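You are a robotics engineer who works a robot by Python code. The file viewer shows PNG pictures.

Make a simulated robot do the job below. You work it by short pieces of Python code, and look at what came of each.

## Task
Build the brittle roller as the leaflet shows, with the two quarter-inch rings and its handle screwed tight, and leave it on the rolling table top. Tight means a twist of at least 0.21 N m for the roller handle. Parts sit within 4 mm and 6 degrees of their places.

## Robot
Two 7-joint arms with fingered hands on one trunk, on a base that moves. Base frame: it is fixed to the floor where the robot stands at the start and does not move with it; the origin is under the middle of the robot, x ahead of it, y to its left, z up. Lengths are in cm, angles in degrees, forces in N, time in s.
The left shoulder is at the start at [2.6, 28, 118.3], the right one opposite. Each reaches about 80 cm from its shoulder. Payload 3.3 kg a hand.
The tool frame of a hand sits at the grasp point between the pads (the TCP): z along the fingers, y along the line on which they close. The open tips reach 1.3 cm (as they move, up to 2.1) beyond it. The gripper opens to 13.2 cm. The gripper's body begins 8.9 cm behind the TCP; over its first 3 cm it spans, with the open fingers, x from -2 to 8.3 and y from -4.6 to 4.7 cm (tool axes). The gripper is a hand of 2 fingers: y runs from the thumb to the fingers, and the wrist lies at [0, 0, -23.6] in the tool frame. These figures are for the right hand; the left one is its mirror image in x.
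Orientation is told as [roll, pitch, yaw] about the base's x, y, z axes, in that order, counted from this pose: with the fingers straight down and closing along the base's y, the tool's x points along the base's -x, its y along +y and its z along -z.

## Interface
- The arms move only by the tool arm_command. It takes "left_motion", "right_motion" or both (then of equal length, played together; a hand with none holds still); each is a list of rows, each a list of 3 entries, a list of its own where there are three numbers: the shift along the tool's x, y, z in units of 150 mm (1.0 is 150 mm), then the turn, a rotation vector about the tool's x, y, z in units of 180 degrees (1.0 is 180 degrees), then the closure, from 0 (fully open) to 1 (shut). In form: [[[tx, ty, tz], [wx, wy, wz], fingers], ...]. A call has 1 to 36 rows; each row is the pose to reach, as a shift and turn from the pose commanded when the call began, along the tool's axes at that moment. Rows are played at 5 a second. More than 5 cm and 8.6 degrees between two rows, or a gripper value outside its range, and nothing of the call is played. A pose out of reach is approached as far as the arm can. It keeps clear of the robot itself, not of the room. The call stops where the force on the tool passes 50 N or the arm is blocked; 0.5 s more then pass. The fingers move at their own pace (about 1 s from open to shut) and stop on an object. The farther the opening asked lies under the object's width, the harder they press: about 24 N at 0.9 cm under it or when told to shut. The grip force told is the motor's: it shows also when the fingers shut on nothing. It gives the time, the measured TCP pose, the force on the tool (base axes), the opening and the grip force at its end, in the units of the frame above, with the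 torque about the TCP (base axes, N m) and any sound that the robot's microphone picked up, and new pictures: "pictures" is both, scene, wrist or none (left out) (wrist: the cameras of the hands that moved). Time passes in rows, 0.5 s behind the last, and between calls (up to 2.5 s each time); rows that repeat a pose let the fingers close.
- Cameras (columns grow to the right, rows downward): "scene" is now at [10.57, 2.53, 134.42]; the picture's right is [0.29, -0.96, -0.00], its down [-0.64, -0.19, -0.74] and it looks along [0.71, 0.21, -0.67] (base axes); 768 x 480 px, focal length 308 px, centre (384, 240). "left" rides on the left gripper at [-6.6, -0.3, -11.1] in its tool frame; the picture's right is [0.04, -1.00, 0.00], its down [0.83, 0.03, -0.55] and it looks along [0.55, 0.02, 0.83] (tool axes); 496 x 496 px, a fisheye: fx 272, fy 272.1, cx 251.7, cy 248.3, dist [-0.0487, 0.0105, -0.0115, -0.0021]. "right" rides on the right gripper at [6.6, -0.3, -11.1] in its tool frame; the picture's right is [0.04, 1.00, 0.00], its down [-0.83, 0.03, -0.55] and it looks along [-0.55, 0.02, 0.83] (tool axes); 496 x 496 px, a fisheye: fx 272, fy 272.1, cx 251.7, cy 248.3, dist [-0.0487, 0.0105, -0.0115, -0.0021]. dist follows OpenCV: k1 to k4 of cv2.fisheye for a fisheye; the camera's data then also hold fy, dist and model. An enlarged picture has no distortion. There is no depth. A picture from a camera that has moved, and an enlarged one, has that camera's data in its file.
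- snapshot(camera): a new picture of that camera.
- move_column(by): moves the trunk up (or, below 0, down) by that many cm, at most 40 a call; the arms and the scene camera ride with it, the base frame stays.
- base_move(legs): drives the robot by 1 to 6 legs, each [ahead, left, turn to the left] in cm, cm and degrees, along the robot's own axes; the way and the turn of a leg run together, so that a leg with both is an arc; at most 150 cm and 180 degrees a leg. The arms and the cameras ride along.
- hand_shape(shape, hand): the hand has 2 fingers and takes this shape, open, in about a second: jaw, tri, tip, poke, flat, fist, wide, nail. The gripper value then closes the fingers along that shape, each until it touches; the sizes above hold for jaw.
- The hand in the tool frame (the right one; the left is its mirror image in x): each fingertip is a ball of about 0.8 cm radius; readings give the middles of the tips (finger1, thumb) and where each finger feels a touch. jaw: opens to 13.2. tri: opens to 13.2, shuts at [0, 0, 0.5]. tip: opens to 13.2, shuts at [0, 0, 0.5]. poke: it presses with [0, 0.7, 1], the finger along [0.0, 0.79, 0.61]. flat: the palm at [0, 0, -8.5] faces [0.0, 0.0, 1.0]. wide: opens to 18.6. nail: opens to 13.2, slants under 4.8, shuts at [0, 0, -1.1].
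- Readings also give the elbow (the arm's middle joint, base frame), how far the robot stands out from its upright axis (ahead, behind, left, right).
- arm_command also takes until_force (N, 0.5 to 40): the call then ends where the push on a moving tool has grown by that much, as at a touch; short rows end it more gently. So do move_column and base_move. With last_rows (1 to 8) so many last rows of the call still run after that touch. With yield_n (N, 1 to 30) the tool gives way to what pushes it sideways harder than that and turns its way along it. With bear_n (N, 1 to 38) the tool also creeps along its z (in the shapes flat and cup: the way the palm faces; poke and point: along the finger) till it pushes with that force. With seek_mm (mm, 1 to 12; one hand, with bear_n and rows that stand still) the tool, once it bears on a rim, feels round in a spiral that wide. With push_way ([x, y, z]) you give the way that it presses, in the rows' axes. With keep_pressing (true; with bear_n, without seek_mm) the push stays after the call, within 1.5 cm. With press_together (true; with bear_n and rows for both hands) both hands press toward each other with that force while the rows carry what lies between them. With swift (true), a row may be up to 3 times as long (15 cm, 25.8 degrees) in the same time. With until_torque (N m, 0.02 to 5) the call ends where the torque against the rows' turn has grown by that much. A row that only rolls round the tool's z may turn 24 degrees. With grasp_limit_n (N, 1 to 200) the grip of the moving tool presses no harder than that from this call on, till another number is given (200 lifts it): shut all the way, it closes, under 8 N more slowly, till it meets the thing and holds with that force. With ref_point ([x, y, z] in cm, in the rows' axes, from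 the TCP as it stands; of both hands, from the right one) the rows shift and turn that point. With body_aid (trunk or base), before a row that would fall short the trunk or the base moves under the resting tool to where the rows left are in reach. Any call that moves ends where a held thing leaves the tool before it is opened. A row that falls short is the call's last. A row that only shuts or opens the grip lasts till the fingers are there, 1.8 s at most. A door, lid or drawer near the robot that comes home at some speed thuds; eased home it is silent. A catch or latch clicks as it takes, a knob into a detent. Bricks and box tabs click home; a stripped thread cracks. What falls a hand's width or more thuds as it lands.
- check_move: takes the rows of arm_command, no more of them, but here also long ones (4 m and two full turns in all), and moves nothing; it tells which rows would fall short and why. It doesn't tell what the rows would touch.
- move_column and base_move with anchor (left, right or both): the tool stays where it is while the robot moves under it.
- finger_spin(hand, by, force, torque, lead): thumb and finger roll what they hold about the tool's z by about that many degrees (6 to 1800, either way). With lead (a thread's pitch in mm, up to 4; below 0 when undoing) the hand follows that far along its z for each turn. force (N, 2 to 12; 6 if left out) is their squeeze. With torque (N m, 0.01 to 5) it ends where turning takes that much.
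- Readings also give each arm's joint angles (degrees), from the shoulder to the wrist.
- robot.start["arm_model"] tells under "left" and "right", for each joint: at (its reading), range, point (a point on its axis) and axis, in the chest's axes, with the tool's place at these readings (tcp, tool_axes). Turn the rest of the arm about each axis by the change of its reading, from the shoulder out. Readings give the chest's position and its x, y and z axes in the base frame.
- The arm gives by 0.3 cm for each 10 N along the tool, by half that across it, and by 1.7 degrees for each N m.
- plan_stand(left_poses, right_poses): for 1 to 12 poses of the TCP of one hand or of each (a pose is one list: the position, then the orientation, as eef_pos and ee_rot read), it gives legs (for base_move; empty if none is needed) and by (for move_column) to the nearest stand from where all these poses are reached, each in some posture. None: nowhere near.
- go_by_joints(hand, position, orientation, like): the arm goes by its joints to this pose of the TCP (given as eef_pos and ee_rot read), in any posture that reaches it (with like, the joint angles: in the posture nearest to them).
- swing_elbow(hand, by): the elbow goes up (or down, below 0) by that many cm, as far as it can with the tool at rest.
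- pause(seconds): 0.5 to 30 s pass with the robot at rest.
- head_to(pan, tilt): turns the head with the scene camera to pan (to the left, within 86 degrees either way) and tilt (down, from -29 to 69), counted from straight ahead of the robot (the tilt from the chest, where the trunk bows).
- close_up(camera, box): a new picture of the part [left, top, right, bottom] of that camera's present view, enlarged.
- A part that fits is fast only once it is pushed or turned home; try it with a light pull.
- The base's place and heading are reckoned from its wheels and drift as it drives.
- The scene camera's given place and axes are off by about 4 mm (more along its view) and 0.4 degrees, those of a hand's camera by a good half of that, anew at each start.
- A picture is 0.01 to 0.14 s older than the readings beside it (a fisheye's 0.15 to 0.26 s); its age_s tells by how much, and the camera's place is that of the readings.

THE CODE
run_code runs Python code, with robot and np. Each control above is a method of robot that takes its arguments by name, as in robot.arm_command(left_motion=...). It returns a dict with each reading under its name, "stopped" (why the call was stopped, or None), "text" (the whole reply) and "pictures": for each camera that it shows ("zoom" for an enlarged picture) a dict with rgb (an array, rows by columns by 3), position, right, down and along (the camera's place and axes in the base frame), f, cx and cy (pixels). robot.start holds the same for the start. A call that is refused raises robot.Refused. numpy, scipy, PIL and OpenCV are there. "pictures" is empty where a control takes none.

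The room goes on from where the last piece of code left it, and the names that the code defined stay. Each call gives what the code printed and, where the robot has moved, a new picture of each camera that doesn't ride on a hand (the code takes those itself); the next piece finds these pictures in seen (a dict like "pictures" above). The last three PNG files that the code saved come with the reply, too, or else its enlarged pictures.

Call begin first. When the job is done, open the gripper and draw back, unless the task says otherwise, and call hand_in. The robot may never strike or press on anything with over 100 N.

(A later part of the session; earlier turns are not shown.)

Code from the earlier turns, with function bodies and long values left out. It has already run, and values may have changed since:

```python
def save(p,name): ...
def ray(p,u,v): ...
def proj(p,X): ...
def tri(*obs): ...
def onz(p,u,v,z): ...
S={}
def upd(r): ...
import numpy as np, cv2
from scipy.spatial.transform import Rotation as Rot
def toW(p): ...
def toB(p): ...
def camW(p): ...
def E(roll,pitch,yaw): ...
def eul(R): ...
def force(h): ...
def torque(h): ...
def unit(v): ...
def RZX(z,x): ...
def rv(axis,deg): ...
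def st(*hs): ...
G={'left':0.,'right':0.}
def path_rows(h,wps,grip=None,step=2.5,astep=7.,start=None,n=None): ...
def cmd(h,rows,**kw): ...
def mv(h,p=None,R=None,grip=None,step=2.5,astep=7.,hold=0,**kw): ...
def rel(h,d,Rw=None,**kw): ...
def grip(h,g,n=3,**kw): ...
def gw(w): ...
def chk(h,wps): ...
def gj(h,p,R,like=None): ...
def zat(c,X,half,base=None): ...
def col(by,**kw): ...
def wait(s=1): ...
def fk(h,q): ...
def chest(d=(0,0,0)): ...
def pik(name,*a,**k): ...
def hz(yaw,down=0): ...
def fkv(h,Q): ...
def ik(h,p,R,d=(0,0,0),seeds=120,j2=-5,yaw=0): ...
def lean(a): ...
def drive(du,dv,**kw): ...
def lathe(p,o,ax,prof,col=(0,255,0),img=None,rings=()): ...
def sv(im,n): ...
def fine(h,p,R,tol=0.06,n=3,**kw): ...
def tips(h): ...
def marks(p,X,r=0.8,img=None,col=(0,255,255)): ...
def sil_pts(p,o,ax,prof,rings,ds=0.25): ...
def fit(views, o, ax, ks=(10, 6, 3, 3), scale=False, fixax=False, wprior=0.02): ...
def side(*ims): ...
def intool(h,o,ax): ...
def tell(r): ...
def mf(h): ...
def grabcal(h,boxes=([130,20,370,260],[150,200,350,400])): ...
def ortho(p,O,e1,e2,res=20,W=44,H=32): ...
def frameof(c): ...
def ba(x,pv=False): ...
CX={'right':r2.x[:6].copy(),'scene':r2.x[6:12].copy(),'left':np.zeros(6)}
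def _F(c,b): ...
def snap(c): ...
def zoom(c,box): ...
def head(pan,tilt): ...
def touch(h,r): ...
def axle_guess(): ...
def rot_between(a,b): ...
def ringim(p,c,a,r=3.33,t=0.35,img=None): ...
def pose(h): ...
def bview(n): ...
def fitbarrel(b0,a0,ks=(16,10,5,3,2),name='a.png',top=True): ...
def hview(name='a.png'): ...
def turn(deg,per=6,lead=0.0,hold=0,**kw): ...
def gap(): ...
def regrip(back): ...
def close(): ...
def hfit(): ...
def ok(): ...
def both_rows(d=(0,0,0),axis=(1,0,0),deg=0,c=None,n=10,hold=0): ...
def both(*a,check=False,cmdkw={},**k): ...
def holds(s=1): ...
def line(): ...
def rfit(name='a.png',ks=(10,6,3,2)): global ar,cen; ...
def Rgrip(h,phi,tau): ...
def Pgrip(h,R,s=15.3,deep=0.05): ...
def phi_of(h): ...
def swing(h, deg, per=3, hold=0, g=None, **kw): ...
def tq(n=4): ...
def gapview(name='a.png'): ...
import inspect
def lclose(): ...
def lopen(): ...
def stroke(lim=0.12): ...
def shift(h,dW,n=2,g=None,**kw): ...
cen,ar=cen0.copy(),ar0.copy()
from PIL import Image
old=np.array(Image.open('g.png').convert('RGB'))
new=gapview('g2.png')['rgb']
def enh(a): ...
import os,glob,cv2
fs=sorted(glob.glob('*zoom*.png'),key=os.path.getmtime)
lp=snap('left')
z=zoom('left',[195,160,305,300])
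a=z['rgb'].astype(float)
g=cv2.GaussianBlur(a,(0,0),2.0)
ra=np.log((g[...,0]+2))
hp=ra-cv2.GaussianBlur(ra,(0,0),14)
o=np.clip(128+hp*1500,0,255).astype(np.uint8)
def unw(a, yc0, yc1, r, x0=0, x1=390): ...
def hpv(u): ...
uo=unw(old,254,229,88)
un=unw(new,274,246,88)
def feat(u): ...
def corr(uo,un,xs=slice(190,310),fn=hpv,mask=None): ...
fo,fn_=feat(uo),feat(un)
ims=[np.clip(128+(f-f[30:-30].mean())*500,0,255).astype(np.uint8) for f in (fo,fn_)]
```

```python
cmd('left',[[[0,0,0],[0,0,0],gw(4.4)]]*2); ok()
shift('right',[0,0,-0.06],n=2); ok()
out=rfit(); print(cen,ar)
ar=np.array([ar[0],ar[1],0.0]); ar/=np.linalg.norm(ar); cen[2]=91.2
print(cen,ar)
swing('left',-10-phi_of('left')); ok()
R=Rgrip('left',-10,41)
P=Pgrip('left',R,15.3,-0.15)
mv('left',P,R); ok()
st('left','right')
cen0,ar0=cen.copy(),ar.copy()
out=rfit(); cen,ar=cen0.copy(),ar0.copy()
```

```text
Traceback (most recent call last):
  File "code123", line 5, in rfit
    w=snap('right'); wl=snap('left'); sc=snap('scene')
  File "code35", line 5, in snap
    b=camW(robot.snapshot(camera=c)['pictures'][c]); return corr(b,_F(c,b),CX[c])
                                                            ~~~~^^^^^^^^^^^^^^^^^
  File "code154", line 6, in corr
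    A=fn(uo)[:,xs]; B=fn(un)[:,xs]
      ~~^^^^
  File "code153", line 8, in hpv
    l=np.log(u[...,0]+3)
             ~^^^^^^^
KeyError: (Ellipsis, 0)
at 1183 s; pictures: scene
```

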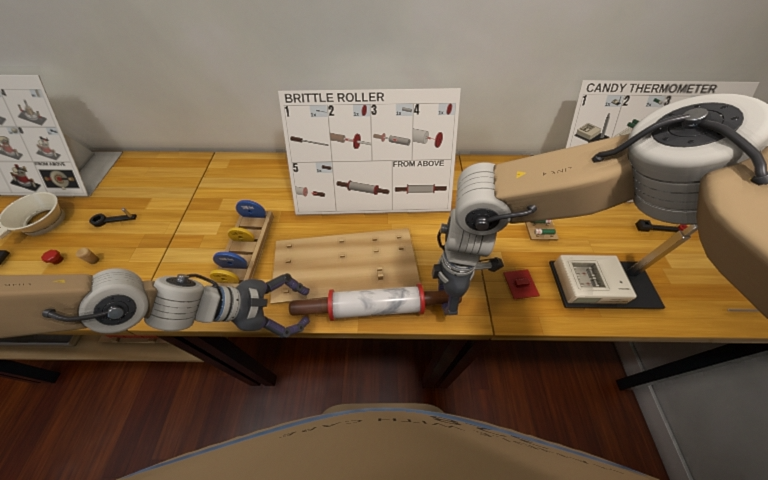

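```python
import types,dis
mine={'log','shift','feat','enh','unw','hpv','old','new','uo','un','a','b','g','z','o','ra','hp','fs','ims','fo','fn_','out','P','R','s','r','p','lp','sc','rp','m1','b1','d','i','ph','stroke','lopen','lclose','f','corr','cen0','ar0','cen1','ar1'}
def gl(co):
    n={i.argval for i in dis.get_instructions(co) if i.opname=='LOAD_GLOBAL'}
    for c in co.co_consts:
        if isinstance(c,types.CodeType): n|=gl(c)
    return n
for k_,v_ in list(globals().items()):
    if isinstance(v_,types.FunctionType) and v_.__globals__ is globals():
        h_=gl(v_.__code__)&mine
        if h_: print(k_,v_.__code__.co_filename,h_)
print(CX)
dis.dis(_F)
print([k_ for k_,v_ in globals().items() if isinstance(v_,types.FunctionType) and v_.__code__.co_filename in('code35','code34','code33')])
```

```text
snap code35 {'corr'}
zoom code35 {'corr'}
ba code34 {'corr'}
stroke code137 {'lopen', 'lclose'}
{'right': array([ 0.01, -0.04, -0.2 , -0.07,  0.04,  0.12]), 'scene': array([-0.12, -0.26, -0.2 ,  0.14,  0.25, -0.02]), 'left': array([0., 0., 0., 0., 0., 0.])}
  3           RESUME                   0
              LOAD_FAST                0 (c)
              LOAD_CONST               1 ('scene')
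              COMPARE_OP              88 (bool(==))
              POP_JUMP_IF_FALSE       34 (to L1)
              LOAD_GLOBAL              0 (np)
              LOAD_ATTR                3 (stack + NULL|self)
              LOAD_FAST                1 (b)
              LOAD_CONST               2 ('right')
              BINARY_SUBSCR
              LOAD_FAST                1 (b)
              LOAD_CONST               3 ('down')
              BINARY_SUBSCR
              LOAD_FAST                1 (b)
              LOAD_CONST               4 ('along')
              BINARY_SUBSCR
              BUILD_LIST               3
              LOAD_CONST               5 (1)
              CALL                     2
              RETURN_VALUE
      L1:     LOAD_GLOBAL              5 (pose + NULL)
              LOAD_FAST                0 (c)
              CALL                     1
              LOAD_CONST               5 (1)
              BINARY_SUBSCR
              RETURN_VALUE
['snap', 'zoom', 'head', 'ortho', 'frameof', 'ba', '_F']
at 1183 s; pictures: none, as the robot has not moved
```

```python
import gc,sys
c_=[o_ for o_ in gc.get_objects() if isinstance(o_,types.FunctionType) and o_.__name__=='corr']
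print([(x.__code__.co_filename) for x in c_])
def allcodes(co):
    yield co
    for c in co.co_consts:
        if isinstance(c,types.CodeType): yield from allcodes(c)
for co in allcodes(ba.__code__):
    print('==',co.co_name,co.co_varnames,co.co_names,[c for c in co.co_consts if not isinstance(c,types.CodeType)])
import linecache
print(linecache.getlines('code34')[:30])
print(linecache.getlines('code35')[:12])
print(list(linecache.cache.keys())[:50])
```

```text
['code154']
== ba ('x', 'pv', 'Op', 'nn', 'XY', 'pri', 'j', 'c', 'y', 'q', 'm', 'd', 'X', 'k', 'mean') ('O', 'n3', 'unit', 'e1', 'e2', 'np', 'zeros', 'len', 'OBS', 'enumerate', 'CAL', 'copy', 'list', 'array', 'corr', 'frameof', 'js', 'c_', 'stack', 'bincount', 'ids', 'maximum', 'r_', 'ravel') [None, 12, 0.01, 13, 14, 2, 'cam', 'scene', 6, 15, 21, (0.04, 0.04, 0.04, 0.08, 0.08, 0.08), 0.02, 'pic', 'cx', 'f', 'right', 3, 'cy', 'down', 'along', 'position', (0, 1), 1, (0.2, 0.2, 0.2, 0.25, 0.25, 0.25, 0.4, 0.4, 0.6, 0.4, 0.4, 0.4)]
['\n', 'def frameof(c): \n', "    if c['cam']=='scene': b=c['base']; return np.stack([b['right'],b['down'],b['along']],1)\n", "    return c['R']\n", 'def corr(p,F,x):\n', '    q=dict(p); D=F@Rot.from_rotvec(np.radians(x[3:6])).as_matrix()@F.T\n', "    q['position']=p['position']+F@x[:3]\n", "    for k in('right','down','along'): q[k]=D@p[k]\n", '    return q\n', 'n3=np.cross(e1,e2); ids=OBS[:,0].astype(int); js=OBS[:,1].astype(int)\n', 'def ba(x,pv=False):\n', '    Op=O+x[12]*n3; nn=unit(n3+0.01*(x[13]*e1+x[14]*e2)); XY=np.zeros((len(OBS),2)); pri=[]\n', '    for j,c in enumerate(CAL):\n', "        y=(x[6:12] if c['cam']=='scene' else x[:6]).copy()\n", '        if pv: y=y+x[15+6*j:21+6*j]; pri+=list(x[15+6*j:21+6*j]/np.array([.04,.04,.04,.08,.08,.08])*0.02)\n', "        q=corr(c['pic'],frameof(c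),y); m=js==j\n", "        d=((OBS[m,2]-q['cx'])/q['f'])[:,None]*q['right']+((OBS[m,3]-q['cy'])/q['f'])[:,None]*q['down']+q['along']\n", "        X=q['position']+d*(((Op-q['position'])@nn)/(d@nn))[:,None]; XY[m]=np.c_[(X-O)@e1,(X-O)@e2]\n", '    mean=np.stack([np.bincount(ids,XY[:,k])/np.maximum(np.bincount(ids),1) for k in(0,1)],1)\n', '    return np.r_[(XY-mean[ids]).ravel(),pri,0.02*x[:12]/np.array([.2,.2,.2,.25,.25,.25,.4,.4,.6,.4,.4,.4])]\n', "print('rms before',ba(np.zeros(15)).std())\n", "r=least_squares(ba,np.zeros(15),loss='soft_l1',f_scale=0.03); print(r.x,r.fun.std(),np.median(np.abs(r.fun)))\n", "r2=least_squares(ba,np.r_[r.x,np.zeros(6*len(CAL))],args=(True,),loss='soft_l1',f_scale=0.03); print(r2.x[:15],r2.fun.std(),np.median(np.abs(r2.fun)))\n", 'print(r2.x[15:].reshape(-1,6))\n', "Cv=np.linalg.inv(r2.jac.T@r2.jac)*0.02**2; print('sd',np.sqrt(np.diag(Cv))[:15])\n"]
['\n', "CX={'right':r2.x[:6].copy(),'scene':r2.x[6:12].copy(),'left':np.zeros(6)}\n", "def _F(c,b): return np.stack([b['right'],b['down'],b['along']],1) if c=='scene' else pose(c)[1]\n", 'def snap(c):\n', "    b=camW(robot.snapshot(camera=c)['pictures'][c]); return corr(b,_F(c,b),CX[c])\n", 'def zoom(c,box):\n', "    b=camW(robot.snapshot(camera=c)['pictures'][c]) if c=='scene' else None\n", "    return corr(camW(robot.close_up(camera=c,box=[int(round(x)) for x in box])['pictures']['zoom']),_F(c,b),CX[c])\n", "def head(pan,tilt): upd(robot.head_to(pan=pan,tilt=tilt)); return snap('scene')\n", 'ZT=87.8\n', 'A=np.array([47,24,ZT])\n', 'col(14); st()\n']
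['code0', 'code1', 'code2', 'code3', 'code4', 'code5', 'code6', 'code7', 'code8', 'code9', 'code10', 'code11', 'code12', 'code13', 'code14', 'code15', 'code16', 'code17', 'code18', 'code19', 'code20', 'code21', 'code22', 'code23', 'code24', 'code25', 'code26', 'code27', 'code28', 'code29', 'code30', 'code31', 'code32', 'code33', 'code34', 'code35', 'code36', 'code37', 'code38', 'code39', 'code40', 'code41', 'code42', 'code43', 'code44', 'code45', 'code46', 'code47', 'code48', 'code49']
at 1183 s; pictures: none, as the robot has not moved
```

```python
def corr(p,F,x):
    q=dict(p); D=F@Rot.from_rotvec(np.radians(x[3:6])).as_matrix()@F.T
    q['position']=p['position']+F@x[:3]
    for k in('right','down','along'): q[k]=D@p[k]
    return q
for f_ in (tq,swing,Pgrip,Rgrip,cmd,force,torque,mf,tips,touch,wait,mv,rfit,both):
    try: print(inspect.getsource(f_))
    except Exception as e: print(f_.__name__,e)
```

```text
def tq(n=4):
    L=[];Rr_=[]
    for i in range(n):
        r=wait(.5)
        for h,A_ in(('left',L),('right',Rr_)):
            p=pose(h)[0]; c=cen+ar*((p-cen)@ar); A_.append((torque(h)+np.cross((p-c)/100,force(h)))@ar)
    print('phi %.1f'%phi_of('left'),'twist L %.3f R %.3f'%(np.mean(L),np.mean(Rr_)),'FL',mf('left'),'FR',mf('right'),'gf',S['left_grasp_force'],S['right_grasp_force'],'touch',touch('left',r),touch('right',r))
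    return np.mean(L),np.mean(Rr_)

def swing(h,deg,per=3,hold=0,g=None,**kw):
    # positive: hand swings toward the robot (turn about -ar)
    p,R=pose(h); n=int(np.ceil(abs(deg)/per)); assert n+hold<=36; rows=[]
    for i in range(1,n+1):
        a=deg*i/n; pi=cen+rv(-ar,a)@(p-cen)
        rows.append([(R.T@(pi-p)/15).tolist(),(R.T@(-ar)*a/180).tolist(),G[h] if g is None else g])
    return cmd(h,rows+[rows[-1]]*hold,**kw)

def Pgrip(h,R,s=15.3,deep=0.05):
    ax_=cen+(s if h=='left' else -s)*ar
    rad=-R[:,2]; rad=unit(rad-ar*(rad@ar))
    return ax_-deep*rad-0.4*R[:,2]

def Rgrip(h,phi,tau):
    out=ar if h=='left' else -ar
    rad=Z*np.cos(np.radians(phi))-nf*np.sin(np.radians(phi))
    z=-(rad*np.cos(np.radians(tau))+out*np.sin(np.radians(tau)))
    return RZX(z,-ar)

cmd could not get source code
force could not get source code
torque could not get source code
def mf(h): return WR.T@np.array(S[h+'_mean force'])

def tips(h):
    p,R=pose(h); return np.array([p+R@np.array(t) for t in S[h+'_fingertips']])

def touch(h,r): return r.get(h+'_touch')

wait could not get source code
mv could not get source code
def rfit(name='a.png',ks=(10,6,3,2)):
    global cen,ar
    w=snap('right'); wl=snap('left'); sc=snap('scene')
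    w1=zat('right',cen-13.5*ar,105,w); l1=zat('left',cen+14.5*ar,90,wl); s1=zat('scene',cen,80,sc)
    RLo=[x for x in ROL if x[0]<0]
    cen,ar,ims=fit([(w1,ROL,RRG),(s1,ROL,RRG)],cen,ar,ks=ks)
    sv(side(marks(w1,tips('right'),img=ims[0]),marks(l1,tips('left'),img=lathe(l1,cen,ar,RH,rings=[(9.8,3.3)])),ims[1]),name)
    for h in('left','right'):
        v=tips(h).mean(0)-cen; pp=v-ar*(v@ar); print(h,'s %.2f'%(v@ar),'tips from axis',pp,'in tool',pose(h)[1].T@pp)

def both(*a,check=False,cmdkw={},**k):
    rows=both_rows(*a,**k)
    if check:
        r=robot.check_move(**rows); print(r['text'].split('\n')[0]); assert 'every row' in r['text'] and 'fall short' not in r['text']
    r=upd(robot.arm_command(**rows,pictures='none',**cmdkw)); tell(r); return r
at 1183 s; pictures: none, as the robot has not moved
```

```python
rfit(); print(cen,ar)
ar=np.array([ar[0],ar[1],0.0]); ar/=np.linalg.norm(ar); cen[2]=91.2
print(cen,ar)
swing('left',-10-phi_of('left')); ok()
R=Rgrip('left',-10,41)
P=Pgrip('left',R,15.3,-0.15)
mv('left',P,R); ok()
st('left','right')
cen0,ar0=cen.copy(),ar.copy()
rfit(); cen,ar=cen0.copy(),ar0.copy()
```

```text
fit o [ 46.53 -21.3   91.24] ax [-0.0712, 0.9975, 0.0007] scale 1.000 med res 0.23
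left s 15.18 tips from axis [ 0.33  0.02 -0.07] in tool [-0.11 -0.29  0.13]
right s -14.69 tips from axis [ 0.02  0.   -0.18] in tool [-0.   -0.02  0.18]
[ 46.53 -21.3   91.24] [-0.07  1.    0.  ]
[ 46.53 -21.3   91.2 ] [-0.07  1.    0.  ]
left p [45.44 -5.81 91.4 ] x [0.167, -0.751, 0.64] z [-0.087, -0.657, -0.749] F [ 0.61 -0.6   0.  ] T [-0.   -0.03  0.01] w 4.41 gf 0.0 q [68.1, 42.1, -112.0, 84.3, -28.2, 21.7, -38.9]
right p [ 47.45 -35.95  91.47] x [0.068, -0.998, 0.0] z [0.008, 0.0, -1.0] F [ 0.29  1.4  -2.  ] T [ 0.02 -0.01  0.01] w 2.86 gf 23.9 q [83.8, 6.4, -122.4, 84.0, -56.3, -3.6, -15.8]
fit o [ 46.58 -21.26  91.09] ax [-0.0683, 0.9976, -0.0097] scale 1.000 med res 0.24
left s 15.22 tips from axis [-0.06 -0.    0.13] in tool [ 0.08  0.08 -0.09]
right s -14.73 tips from axis [ 0.02 -0.   -0.19] in tool [ 0.   -0.02  0.19]
at 1186 s; pictures: scene, a.png
```

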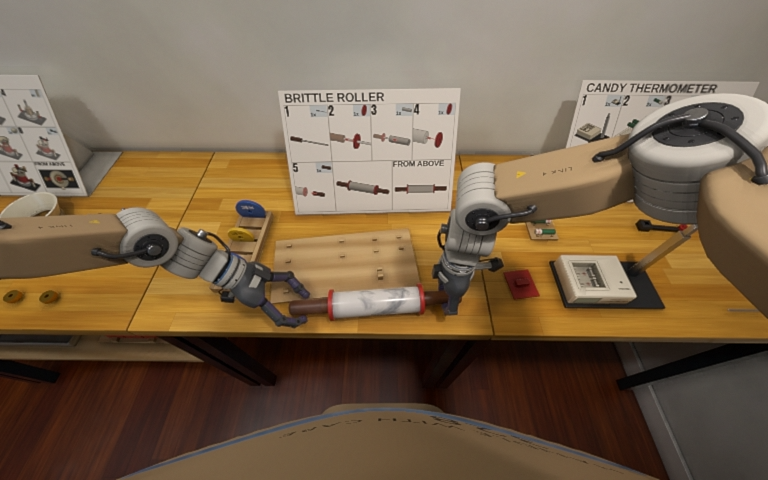

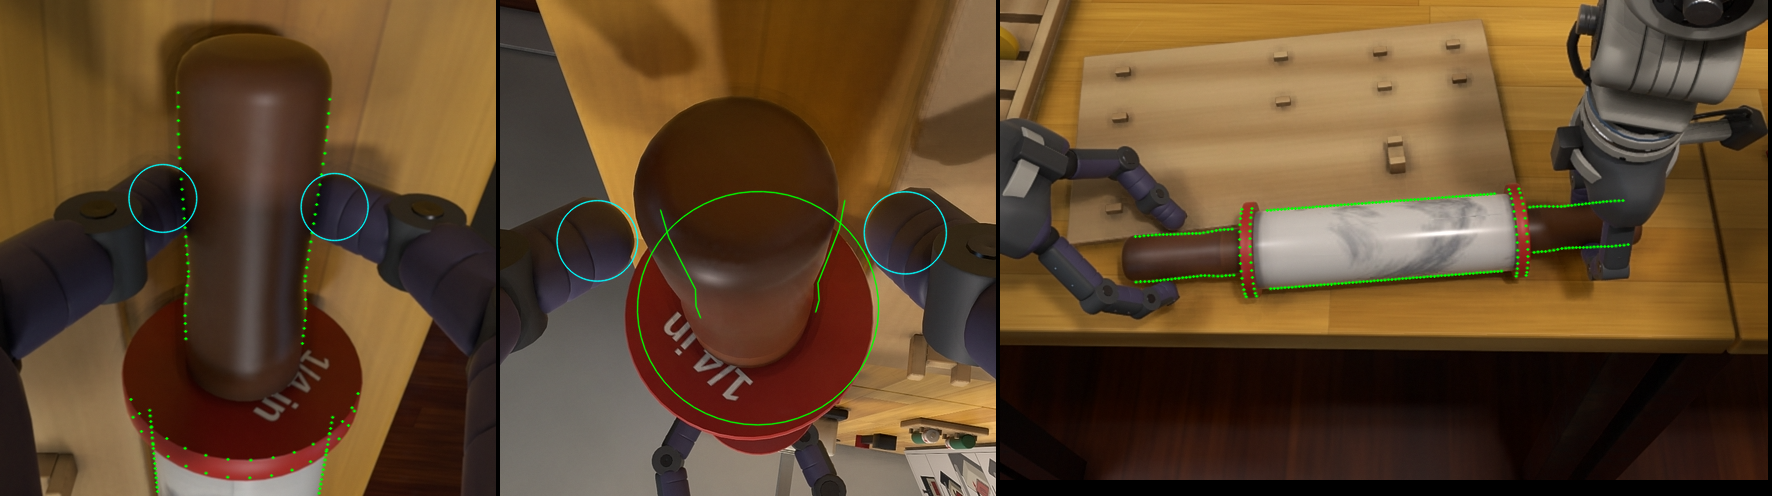

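```python
def tinfo(h,n=6):
    A=[];B=[]
    for i in range(n):
        r=wait(.5); t=r.get(h+'_touch')
        if t is not None and len(t)==2 and all(x is not None for x in t): A.append(t); B.append(r[h+'_fingertips'])
    if not A: print(h,'no touch'); return None
    A=np.mean(A,0); B=np.mean(B,0); R_=pose(h)[1]
    rad=unit(-R_[:,2]-ar*(-R_[:,2]@ar)); n_=R_.T@(-rad)
    off=((A-B)@n_)*2.35/0.8
    print(h,'axis beyond tips (+ = handle is past the tips, toward table)',off.round(2),'tips',B.round(2).tolist(),'w',S[h+'_grip_width'])
    return off.mean()
lclose(); tq(3); tinfo('left'); tinfo('right')
shift('left',[0,0,-0.1]); ok(); tq(2)
shift('right',[0,0,-0.1]); ok(); tq(2)
```

```text
phi -9.7 twist L -0.010 R -0.012 FL [-0.21 -0.14 -0.41] FR [-0.43  0.38 -2.17] gf 23.9 24.0 touch None [[0.11, 1.56, 0.41], [-0.03, -1.7, 0.43]]
left no touch
right axis beyond tips (+ = handle is past the tips, toward table) [-0.   -0.06] tips [[-0.03, 1.89, 0.43], [0.06, -2.19, 0.41]] w 2.88
phi -9.7 twist L 0.010 R 0.004 FL [-0.15  0.4  -0.13] FR [-0.6  -0.95 -3.23] gf 24.1 24.3 touch None [[0.03, 1.58, 0.4], [-0.03, -1.66, 0.36]]
phi -9.7 twist L -0.000 R -0.062 FL [ 0.52 -0.06  0.2 ] FR [ 0.97 -0.83  0.29] gf 24.1 23.9 touch None [[0.06, 1.52, 0.36], [0.02, -1.66, 0.38]]
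at 1200 s; pictures: scene
```

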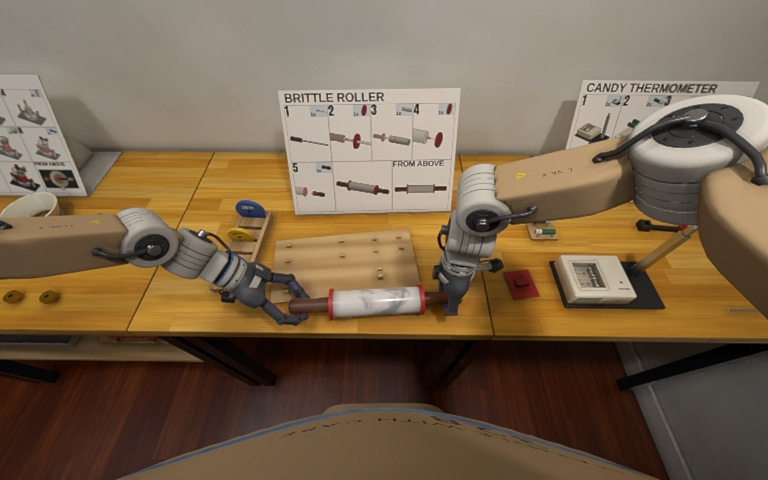

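```python
r=robot.pause(seconds=1.0); print(r['text'])
lp=snap('left'); save(zoom('left',[150,150,350,330]),'l.png')
sc=snap('scene'); save(zat('scene',cen+14*ar,35,sc),'m.png')
```

```text
time_s: 1200.8
left_eef_pos: [53.86, 3.8, 91.59]
left_ee_rot: [13.2, 39.7, 126.3]
left_contact_force: [0.6, -1.2, -0.3]
left_mean force: [0.42, -0.84, -0.11]
left_ft_torque: [-0.02, 0.02, -0.02]
left_grip_width: 2.41
left_grasp_force: 2.9
left_shape: jaw
left_fingertips: [[-0.04, 2.11, 0.51], [-0.04, -1.96, 0.48]]
left_joint angles: [68.0, 42.0, -111.9, 84.3, -28.2, 21.7, -38.9]
left_elbow: [32.06, 25.33, 128.54]
right_eef_pos: [67.68, -23.07, 91.33]
right_ee_rot: [-0.6, 0.0, 117.5]
right_contact_force: [0.3, -0.2, -0.8]
right_mean force: [1.0, -0.45, -0.33]
right_ft_torque: [0.05, -0.02, 0.0]
right_grip_width: 2.87
right_grasp_force: 24.2
right_shape: jaw
right_fingertips: [[-0.03, 1.89, 0.43], [0.06, -2.19, 0.41]]
right_touch: [[0.05, 1.53, 0.4], [-0.04, -1.68, 0.38]]
right_joint angles: [83.6, 6.5, -122.5, 84.2, -56.1, -4.0, -15.6]
right_elbow: [68.77, -39.71, 133.21]
trunk travel left (down, up): [-66.3, 9.7]
robot x, y, heading: [28.67, -25.78, 23.5]
stands out: [43.1, 29.3, 53.0, 35.7]
chest position: [29.41, -25.34, 138.09]
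chest axes: [[0.9173, 0.3981, -0.006], [-0.3981, 0.9173, -0.0009], [0.0051, 0.0032, 1.0]]
head pan, tilt: [-0.1, 55.0]
at 1201 s; pictures: scene, l.png, m.png
```

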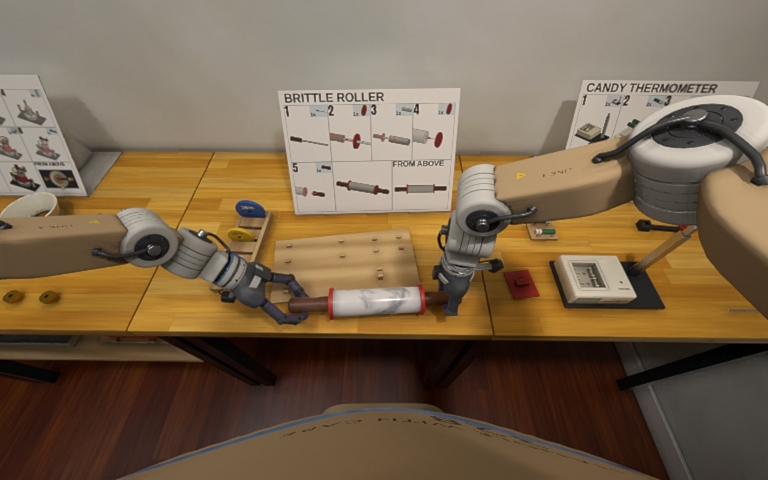

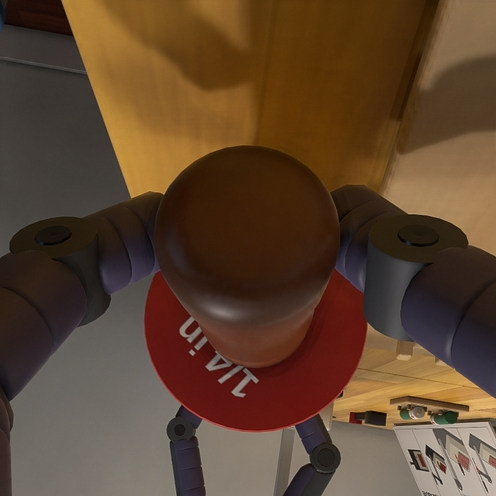

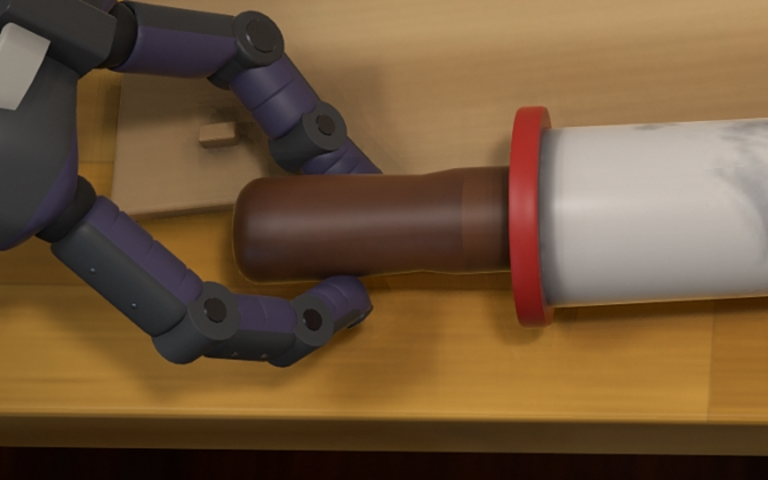

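```python
upd(r)
rfit(); cen1,ar1=cen.copy(),ar.copy(); cen,ar=cen0.copy(),ar0.copy()
st('left','right'); print(G)
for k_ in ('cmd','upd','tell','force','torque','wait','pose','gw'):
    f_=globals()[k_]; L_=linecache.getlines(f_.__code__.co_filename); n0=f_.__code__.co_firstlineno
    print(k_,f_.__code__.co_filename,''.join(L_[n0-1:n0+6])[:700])
```

```text
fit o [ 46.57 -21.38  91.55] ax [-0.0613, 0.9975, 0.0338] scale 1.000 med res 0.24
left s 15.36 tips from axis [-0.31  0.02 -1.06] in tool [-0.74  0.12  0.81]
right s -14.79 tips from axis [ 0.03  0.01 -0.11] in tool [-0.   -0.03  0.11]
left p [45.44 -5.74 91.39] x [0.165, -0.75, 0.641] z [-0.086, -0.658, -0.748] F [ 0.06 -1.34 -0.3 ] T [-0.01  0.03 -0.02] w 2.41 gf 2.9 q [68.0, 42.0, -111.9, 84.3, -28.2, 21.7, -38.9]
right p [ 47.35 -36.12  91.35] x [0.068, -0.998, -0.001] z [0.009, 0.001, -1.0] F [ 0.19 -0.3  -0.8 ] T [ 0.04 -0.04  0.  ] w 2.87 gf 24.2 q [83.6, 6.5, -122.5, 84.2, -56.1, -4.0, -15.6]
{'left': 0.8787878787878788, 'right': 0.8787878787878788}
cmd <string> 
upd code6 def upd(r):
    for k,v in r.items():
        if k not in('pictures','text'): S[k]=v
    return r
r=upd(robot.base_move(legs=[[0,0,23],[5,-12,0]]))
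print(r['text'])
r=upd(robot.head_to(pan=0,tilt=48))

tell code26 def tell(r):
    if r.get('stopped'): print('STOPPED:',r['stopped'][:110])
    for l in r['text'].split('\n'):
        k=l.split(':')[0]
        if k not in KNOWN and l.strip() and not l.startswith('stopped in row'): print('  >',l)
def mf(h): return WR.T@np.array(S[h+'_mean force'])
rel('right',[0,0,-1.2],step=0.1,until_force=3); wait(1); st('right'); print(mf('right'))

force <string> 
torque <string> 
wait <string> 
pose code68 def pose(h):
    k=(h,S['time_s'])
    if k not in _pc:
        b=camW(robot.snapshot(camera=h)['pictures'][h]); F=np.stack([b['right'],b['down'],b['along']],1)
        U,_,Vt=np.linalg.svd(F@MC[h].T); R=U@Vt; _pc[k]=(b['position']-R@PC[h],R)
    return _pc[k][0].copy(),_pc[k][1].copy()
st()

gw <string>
at 1201 s; pictures: a.png
```

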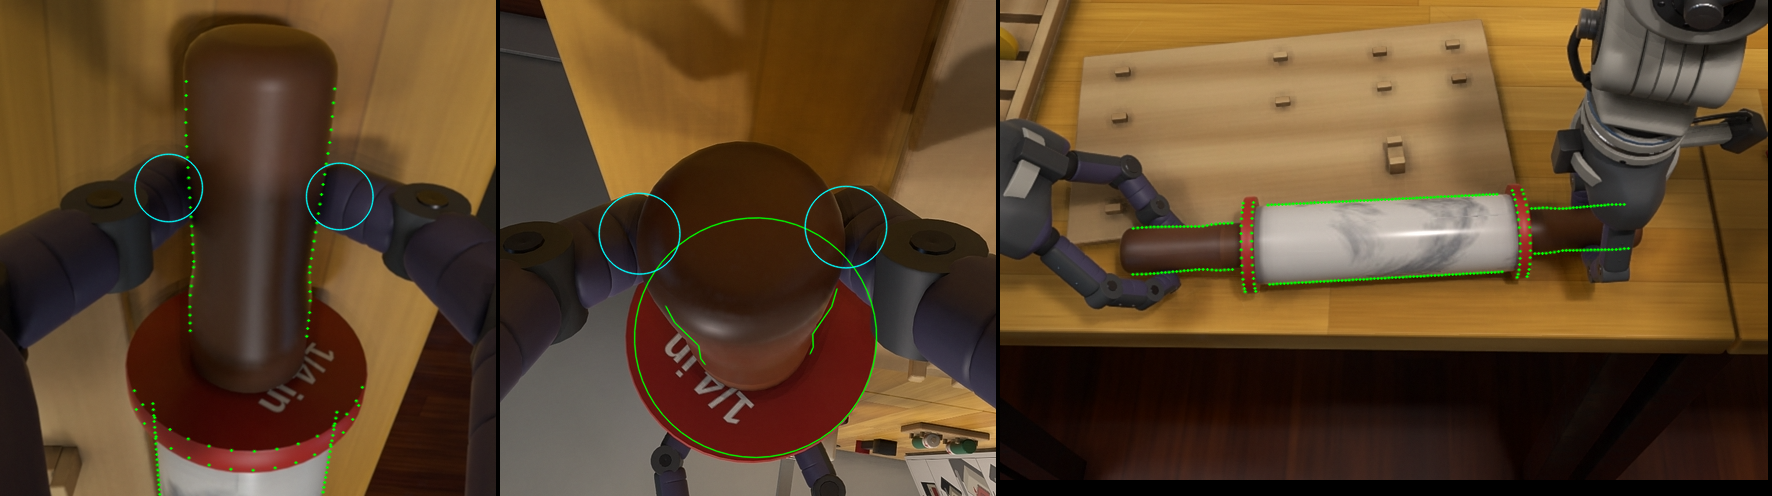

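```python
for w in (2.8,3.2,3.6,4.4):
    r=cmd('left',[[[0,0,0],[0,0,0],gw(w)]]*3); ok()
    print(w,S['left_grip_width'],S['left_grasp_force'],r.get('left_touch'),force('left'),force('right'))
shift('left',[0,0.5,4.0],n=4); ok()
st('left','right')
rfit(); cen1,ar1=cen.copy(),ar.copy(); cen,ar=cen0.copy(),ar0.copy()
```

```text
2.8 2.85 0.0 None [-0.41  0.07 -2.1 ] [0.55 0.74 2.4 ]
3.2 3.42 0.2 None [0.93 0.13 0.5 ] [0.39 1.14 1.7 ]
3.6 3.76 0.1 None [-0.44 -0.24 -0.6 ] [-0.15  1.16  3.  ]
4.4 4.51 0.1 None [-0.7  -0.35 -0.1 ] [0.3  0.19 2.9 ]
left p [45.48 -5.25 95.49] x [0.167, -0.749, 0.641] z [-0.088, -0.659, -0.747] F [-0.45 -0.78  0.6 ] T [ 0.01 -0.01 -0.01] w 4.51 gf 0.0 q [73.0, 46.3, -110.3, 91.7, -32.3, 20.6, -36.3]
right p [ 47.38 -35.91  91.37] x [0.068, -0.998, 0.0] z [0.01, 0.001, -1.0] F [0.63 0.93 2.5 ] T [-0.02 -0.04 -0.02] w 2.88 gf 23.7 q [83.7, 6.5, -122.4, 84.1, -56.2, -3.8, -15.7]
fit o [ 46.59 -21.25  91.16] ax [-0.0625, 0.998, -0.0014] scale 1.000 med res 0.22
left s 15.72 tips from axis [-0.12 -0.    3.97] in tool [ 2.52  0.82 -2.95]
right s -14.69 tips from axis [ 0.03  0.   -0.23] in tool [ 0.   -0.03  0.23]
at 1206 s; pictures: scene, a.png
```

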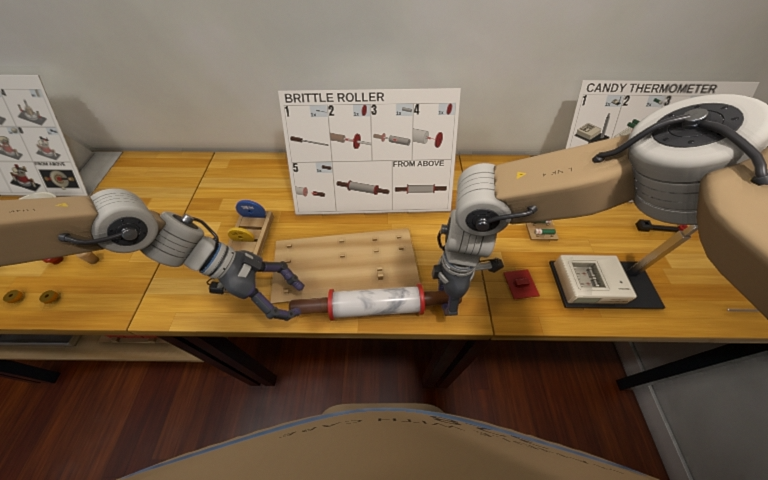

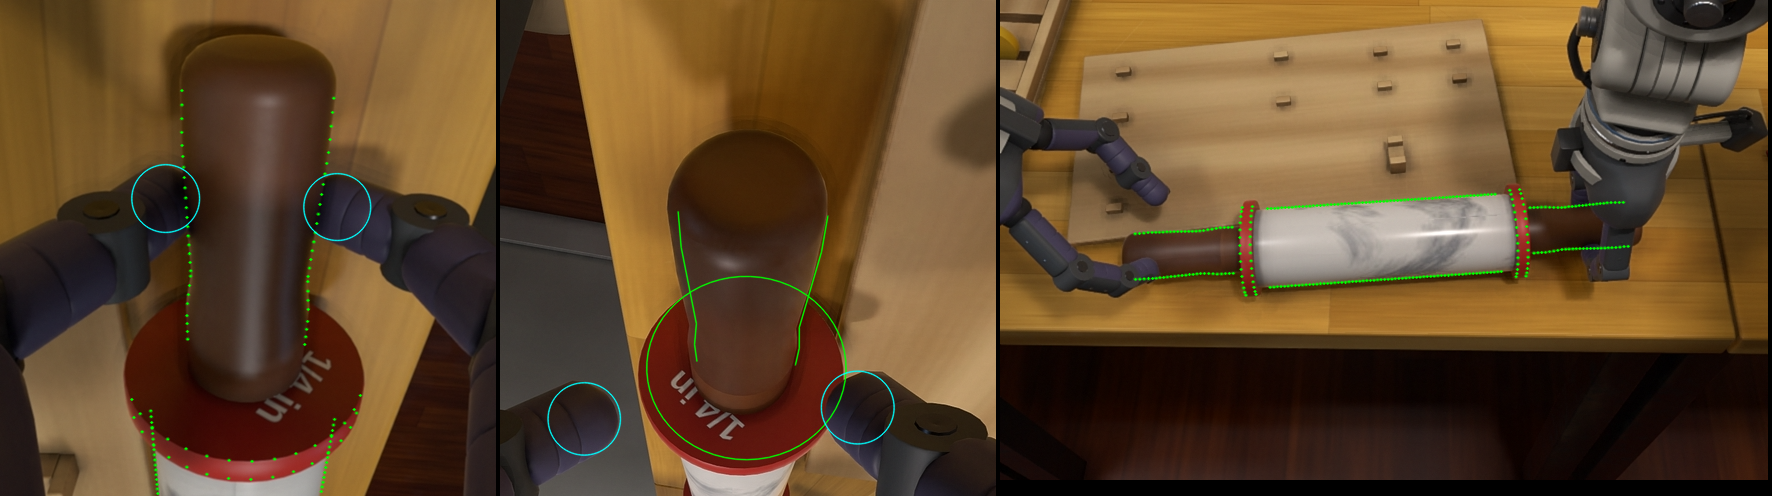

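```python
R=Rgrip('left',0,20)
mv('left',np.array([45.0,1.5,97.0]),R,grip=gw(0.6)); ok()
mv('left',np.array([45.0,1.5,90.0]),R,grip=gw(0.6)); ok()
r=wait(0.6); print(tips('left'),mf('left'))
for i in range(10):
    shift('left',[0,0,-0.12],n=1); ok()
    r=wait(0.6); zt=tips('left')[:,2].min()-0.8
    print('tip bottom %.2f'%zt,mf('left'),r.get('left_touch'))
    if mf('left')[2]>3 or zt<87.75: break
shift('left',[0,0,2.0],n=2); ok()
```

```text
[[43.95  1.07 89.57]
 [46.06  1.19 89.55]] [0.22 0.2  0.  ]
tip bottom 88.54 [-0.07  0.21  0.09] None
tip bottom 88.50 [-0.04  0.19 -0.06] None
tip bottom 88.23 [ 0.    0.01 -0.04] None
tip bottom 88.21 [-0.   -0.25  1.06] [None, [-0.46, -1.29, 1.45]]
tip bottom 88.11 [-0.17  0.47  4.64] [None, [-0.48, -1.38, 1.43]]
at 1216 s; pictures: scene
```

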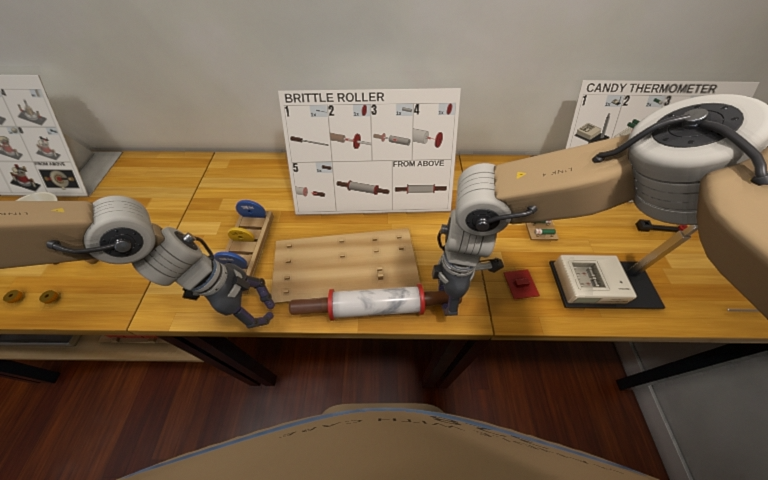

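```python
def probe(s_,rad_,n=9):
    R=Rgrip('left',0,20); c_=cen+s_*ar
    ztouch=91.2+np.sqrt((rad_+0.8)**2-1.05**2)
    p_=pose('left')[0]
    mv('left',np.array([p_[0],p_[1],98.0]),R); ok()
    tgt=np.array([c_[0],c_[1],ztouch+0.6])-0.5*R[:,2]
    mv('left',tgt+[0,0,2],R); ok(); mv('left',tgt,R); ok()
    for i in range(n):
        shift('left',[0,0,-0.12],n=1); ok()
        r=wait(0.6); zt=tips('left')[:,2].mean()-ztouch
        print('above %.2f'%zt,mf('left'),r.get('left_touch'),mf('right'))
        if mf('left')[2]>3 or zt<-0.3: break
    shift('left',[0,0,3.0],n=2); ok()
probe(15.3,1.55)
probe(5,2.65)
```

```text
above 0.44 [-0.18 -0.38 -0.04] None [0.56 1.5  2.03]
above 0.27 [-0.04 -0.1  -0.14] None [0.44 1.46 2.63]
above 0.18 [-0.02 -0.1  -0.23] None [0.89 1.51 2.67]
above 0.06 [-0.18 -0.17  2.11] None [0.55 1.69 2.54]
above 0.01 [-1.15 -0.29  3.31] None [0.86 1.59 2.81]
above 0.60 [ 0.28 -0.1   0.34] None [0.04 2.15 2.84]
above 0.50 [0.04 0.16 0.08] None [-0.09  1.8   2.79]
above 0.43 [-0.18 -0.44  0.17] None [0.08 2.09 2.68]
above 0.47 [ 0.22  0.11 -0.23] None [0.42 1.84 2.58]
above 0.13 [-0.07 -0.06  0.08] None [-0.23  2.19  2.65]
above 0.09 [-0.53  0.19  1.71] None [0.44 2.3  2.63]
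above 0.11 [-0.88 -0.51  3.38] None [0.47 2.2  2.25]
STOPPED: stopped in row 2 (left hand): the held thing left the tool; the commanded pose is now the measured one
Traceback (most recent call last):
  File "code165", line 15, in <module>
    probe(5,2.65)
    ~~~~~^^^^^^^^
  File "code165", line 13, in probe
    shift('left',[0,0,3.0],n=2); ok()
                                 ~~^^
  File "code109", line 3, in ok
    assert not S.get('stopped'), S['stopped']
           ^^^^^^^^^^^^^^^^^^^^
AssertionError: stopped in row 2 (left hand): the held thing left the tool; the commanded pose is now the measured one
at 1236 s; pictures: scene
```

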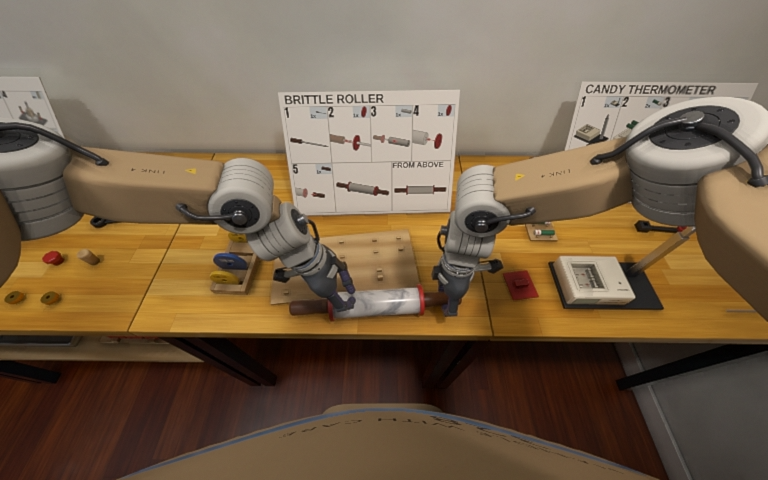

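```python
p_=pose('left')[0]; R=pose('left')[1]
mv('left',np.array([p_[0],p_[1],100.0]),R,grip=gw(0.6)); ok()
rfit(); ar=np.array([ar[0],ar[1],0.0]); ar/=np.linalg.norm(ar); cen[2]=91.2; cen0,ar0=cen.copy(),ar.copy(); print(cen,ar)
R=Rgrip('left',-10,41); P=Pgrip('left',R,15.3,-0.15)
mv('left',P+[0,0,7],R,grip=gw(4.6)); ok()
mv('left',P,R,grip=gw(4.6),step=1.0); ok()
st('left','right')
cmd('right',[[[0,0,0],[0,0,0],gw(w)] for w in (2.4,2.9,3.3,3.7,3.7)]); ok()
r=wait(2); st('left','right')
rfit(); cen,ar=cen0.copy(),ar0.copy()
```

```text
fit o [ 46.54 -21.39  91.3 ] ax [-0.0577, 0.9983, -0.0023] scale 1.000 med res 0.21
left s 5.17 tips from axis [-0.04  0.02  8.19] in tool [ 2.83  0.02 -7.69]
right s -14.60 tips from axis [ 0.   -0.   -0.22] in tool [ 0.   -0.    0.22]
[ 46.54 -21.39  91.2 ] [-0.06  1.    0.  ]
left p [45.64 -5.99 91.84] x [0.156, -0.748, 0.645] z [-0.097, -0.661, -0.744] F [ 0.24 -0.44  0.4 ] T [ 0.    0.01 -0.01] w 4.51 gf 0.0 q [67.1, 41.4, -110.5, 82.6, -29.5, 22.8, -40.5]
right p [ 47.24 -35.98  91.52] x [0.069, -0.998, 0.001] z [0.008, -0.0, -1.0] F [ 0.22 -1.74 -5.5 ] T [-0.    0.04 -0.01] w 2.9 gf 23.7 q [83.2, 6.3, -122.6, 83.5, -56.0, -3.9, -15.9]
left p [45.66 -5.97 91.8 ] x [0.156, -0.748, 0.645] z [-0.096, -0.661, -0.744] F [-0.74  0.55  0.1 ] T [0.   0.01 0.  ] w 4.51 gf 0.1 q [67.0, 41.2, -110.5, 82.4, -29.4, 22.8, -40.6]
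right p [ 47.29 -35.83  91.44] x [0.069, -0.998, 0.001] z [0.008, -0.0, -1.0] F [ 0.36  0.06 -0.4 ] T [ 0.01  0.03 -0.01] w 3.65 gf 0.1 q [83.0, 6.1, -122.7, 83.1, -55.8, -3.9, -16.1]
fit o [ 46.5  -21.36  91.4 ] ax [-0.0629, 0.998, 0.0053] scale 1.000 med res 0.21
left s 15.18 tips from axis [ 0.09  0.01 -0.13] in tool [-0.07 -0.12  0.08]
right s -14.49 tips from axis [-0.05 -0.   -0.35] in tool [-0.    0.05  0.35]
at 1244 s; pictures: scene, a.png
```

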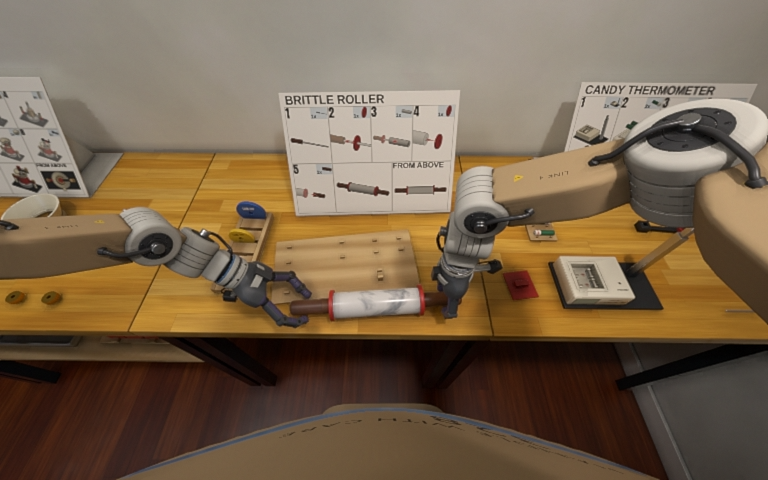

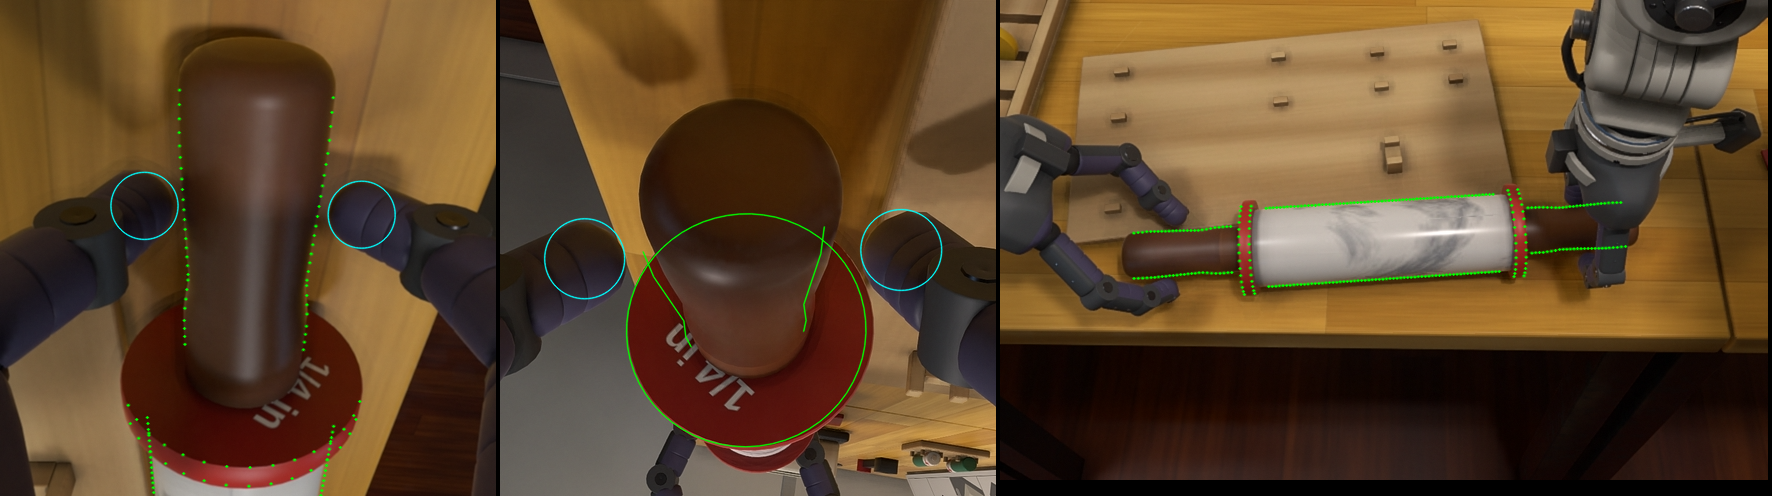

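```python
r=lclose()
for i in range(5):
    r=wait(1.0)
    print(S['left_grip_width'],S['left_grasp_force'],r.get('left_touch'),r['left_fingertips'],mf('left'),mf('right'),r.get('right_touch'))
```

```text
2.61 0.0 None [[0.01, 2.39, 0.57], [0.02, -2.03, 0.52]] [1.13 2.29 9.5 ] [-0.04  0.06  0.08] None
2.6 24.0 None [[0.03, 2.26, 0.62], [-0.02, -2.08, 0.6]] [0.93 1.16 5.12] [-0.26  0.06 -0.18] None
2.61 24.4 None [[0.03, 2.26, 0.62], [-0.02, -2.08, 0.6]] [1.16 0.2  3.69] [-0.26 -0.27 -0.4 ] None
2.62 23.9 None [[0.03, 2.26, 0.62], [-0.07, -2.05, 0.41]] [ 1.03 -0.03  4.99] [-0.26 -0.21 -0.02] None
2.64 23.9 None [[0.03, 2.26, 0.62], [-0.04, -2.08, 0.38]] [1.01 0.2  6.14] [-0.11  0.25  0.22] None
at 1251 s; pictures: scene
```

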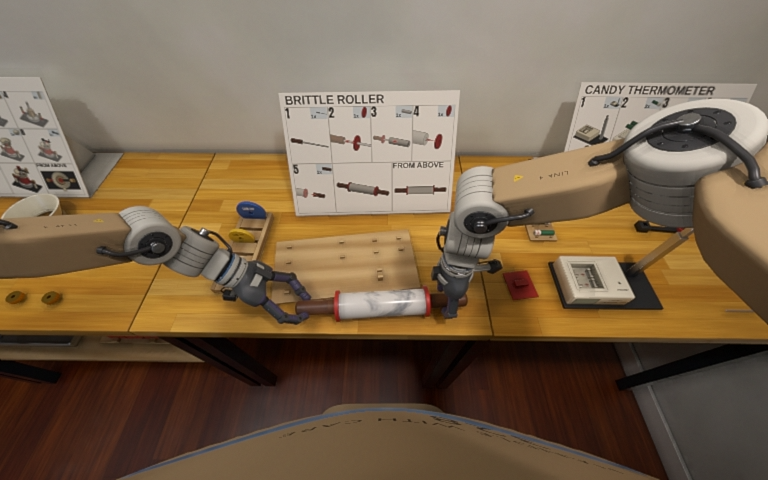

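```python
cen=cen-1.0*ar
rfit(); cen1,ar1=cen.copy(),ar.copy()
st('left','right')
lp=snap('left'); save(lp,'l.png')
sc=snap('scene'); save(zat('scene',cen+14*ar,30,sc),'m.png')
```

```text
fit o [ 46.22 -22.55  91.5 ] ax [-0.06, 0.9981, 0.0138] scale 1.000 med res 0.19
left s 16.34 tips from axis [ 0.21  0.02 -0.17] in tool [-0.09 -0.24  0.1 ]
right s -13.34 tips from axis [ 0.32  0.02 -0.33] in tool [-0.   -0.32  0.34]
left p [45.59 -5.9  91.92] x [0.155, -0.746, 0.648] z [-0.096, -0.664, -0.741] F [1.37 0.38 6.2 ] T [-0.01  0.02 -0.05] w 2.64 gf 23.9 q [67.2, 41.3, -110.4, 82.5, -29.5, 23.0, -40.5]
right p [ 47.29 -35.84  91.45] x [0.069, -0.998, 0.001] z [0.008, -0.0, -1.0] F [-0.23  0.21  0.3 ] T [-0.02  0.01 -0.01] w 3.63 gf 0.0 q [83.0, 6.1, -122.7, 83.0, -55.8, -3.9, -16.2]
at 1251 s; pictures: a.png, l.png, m.png
```

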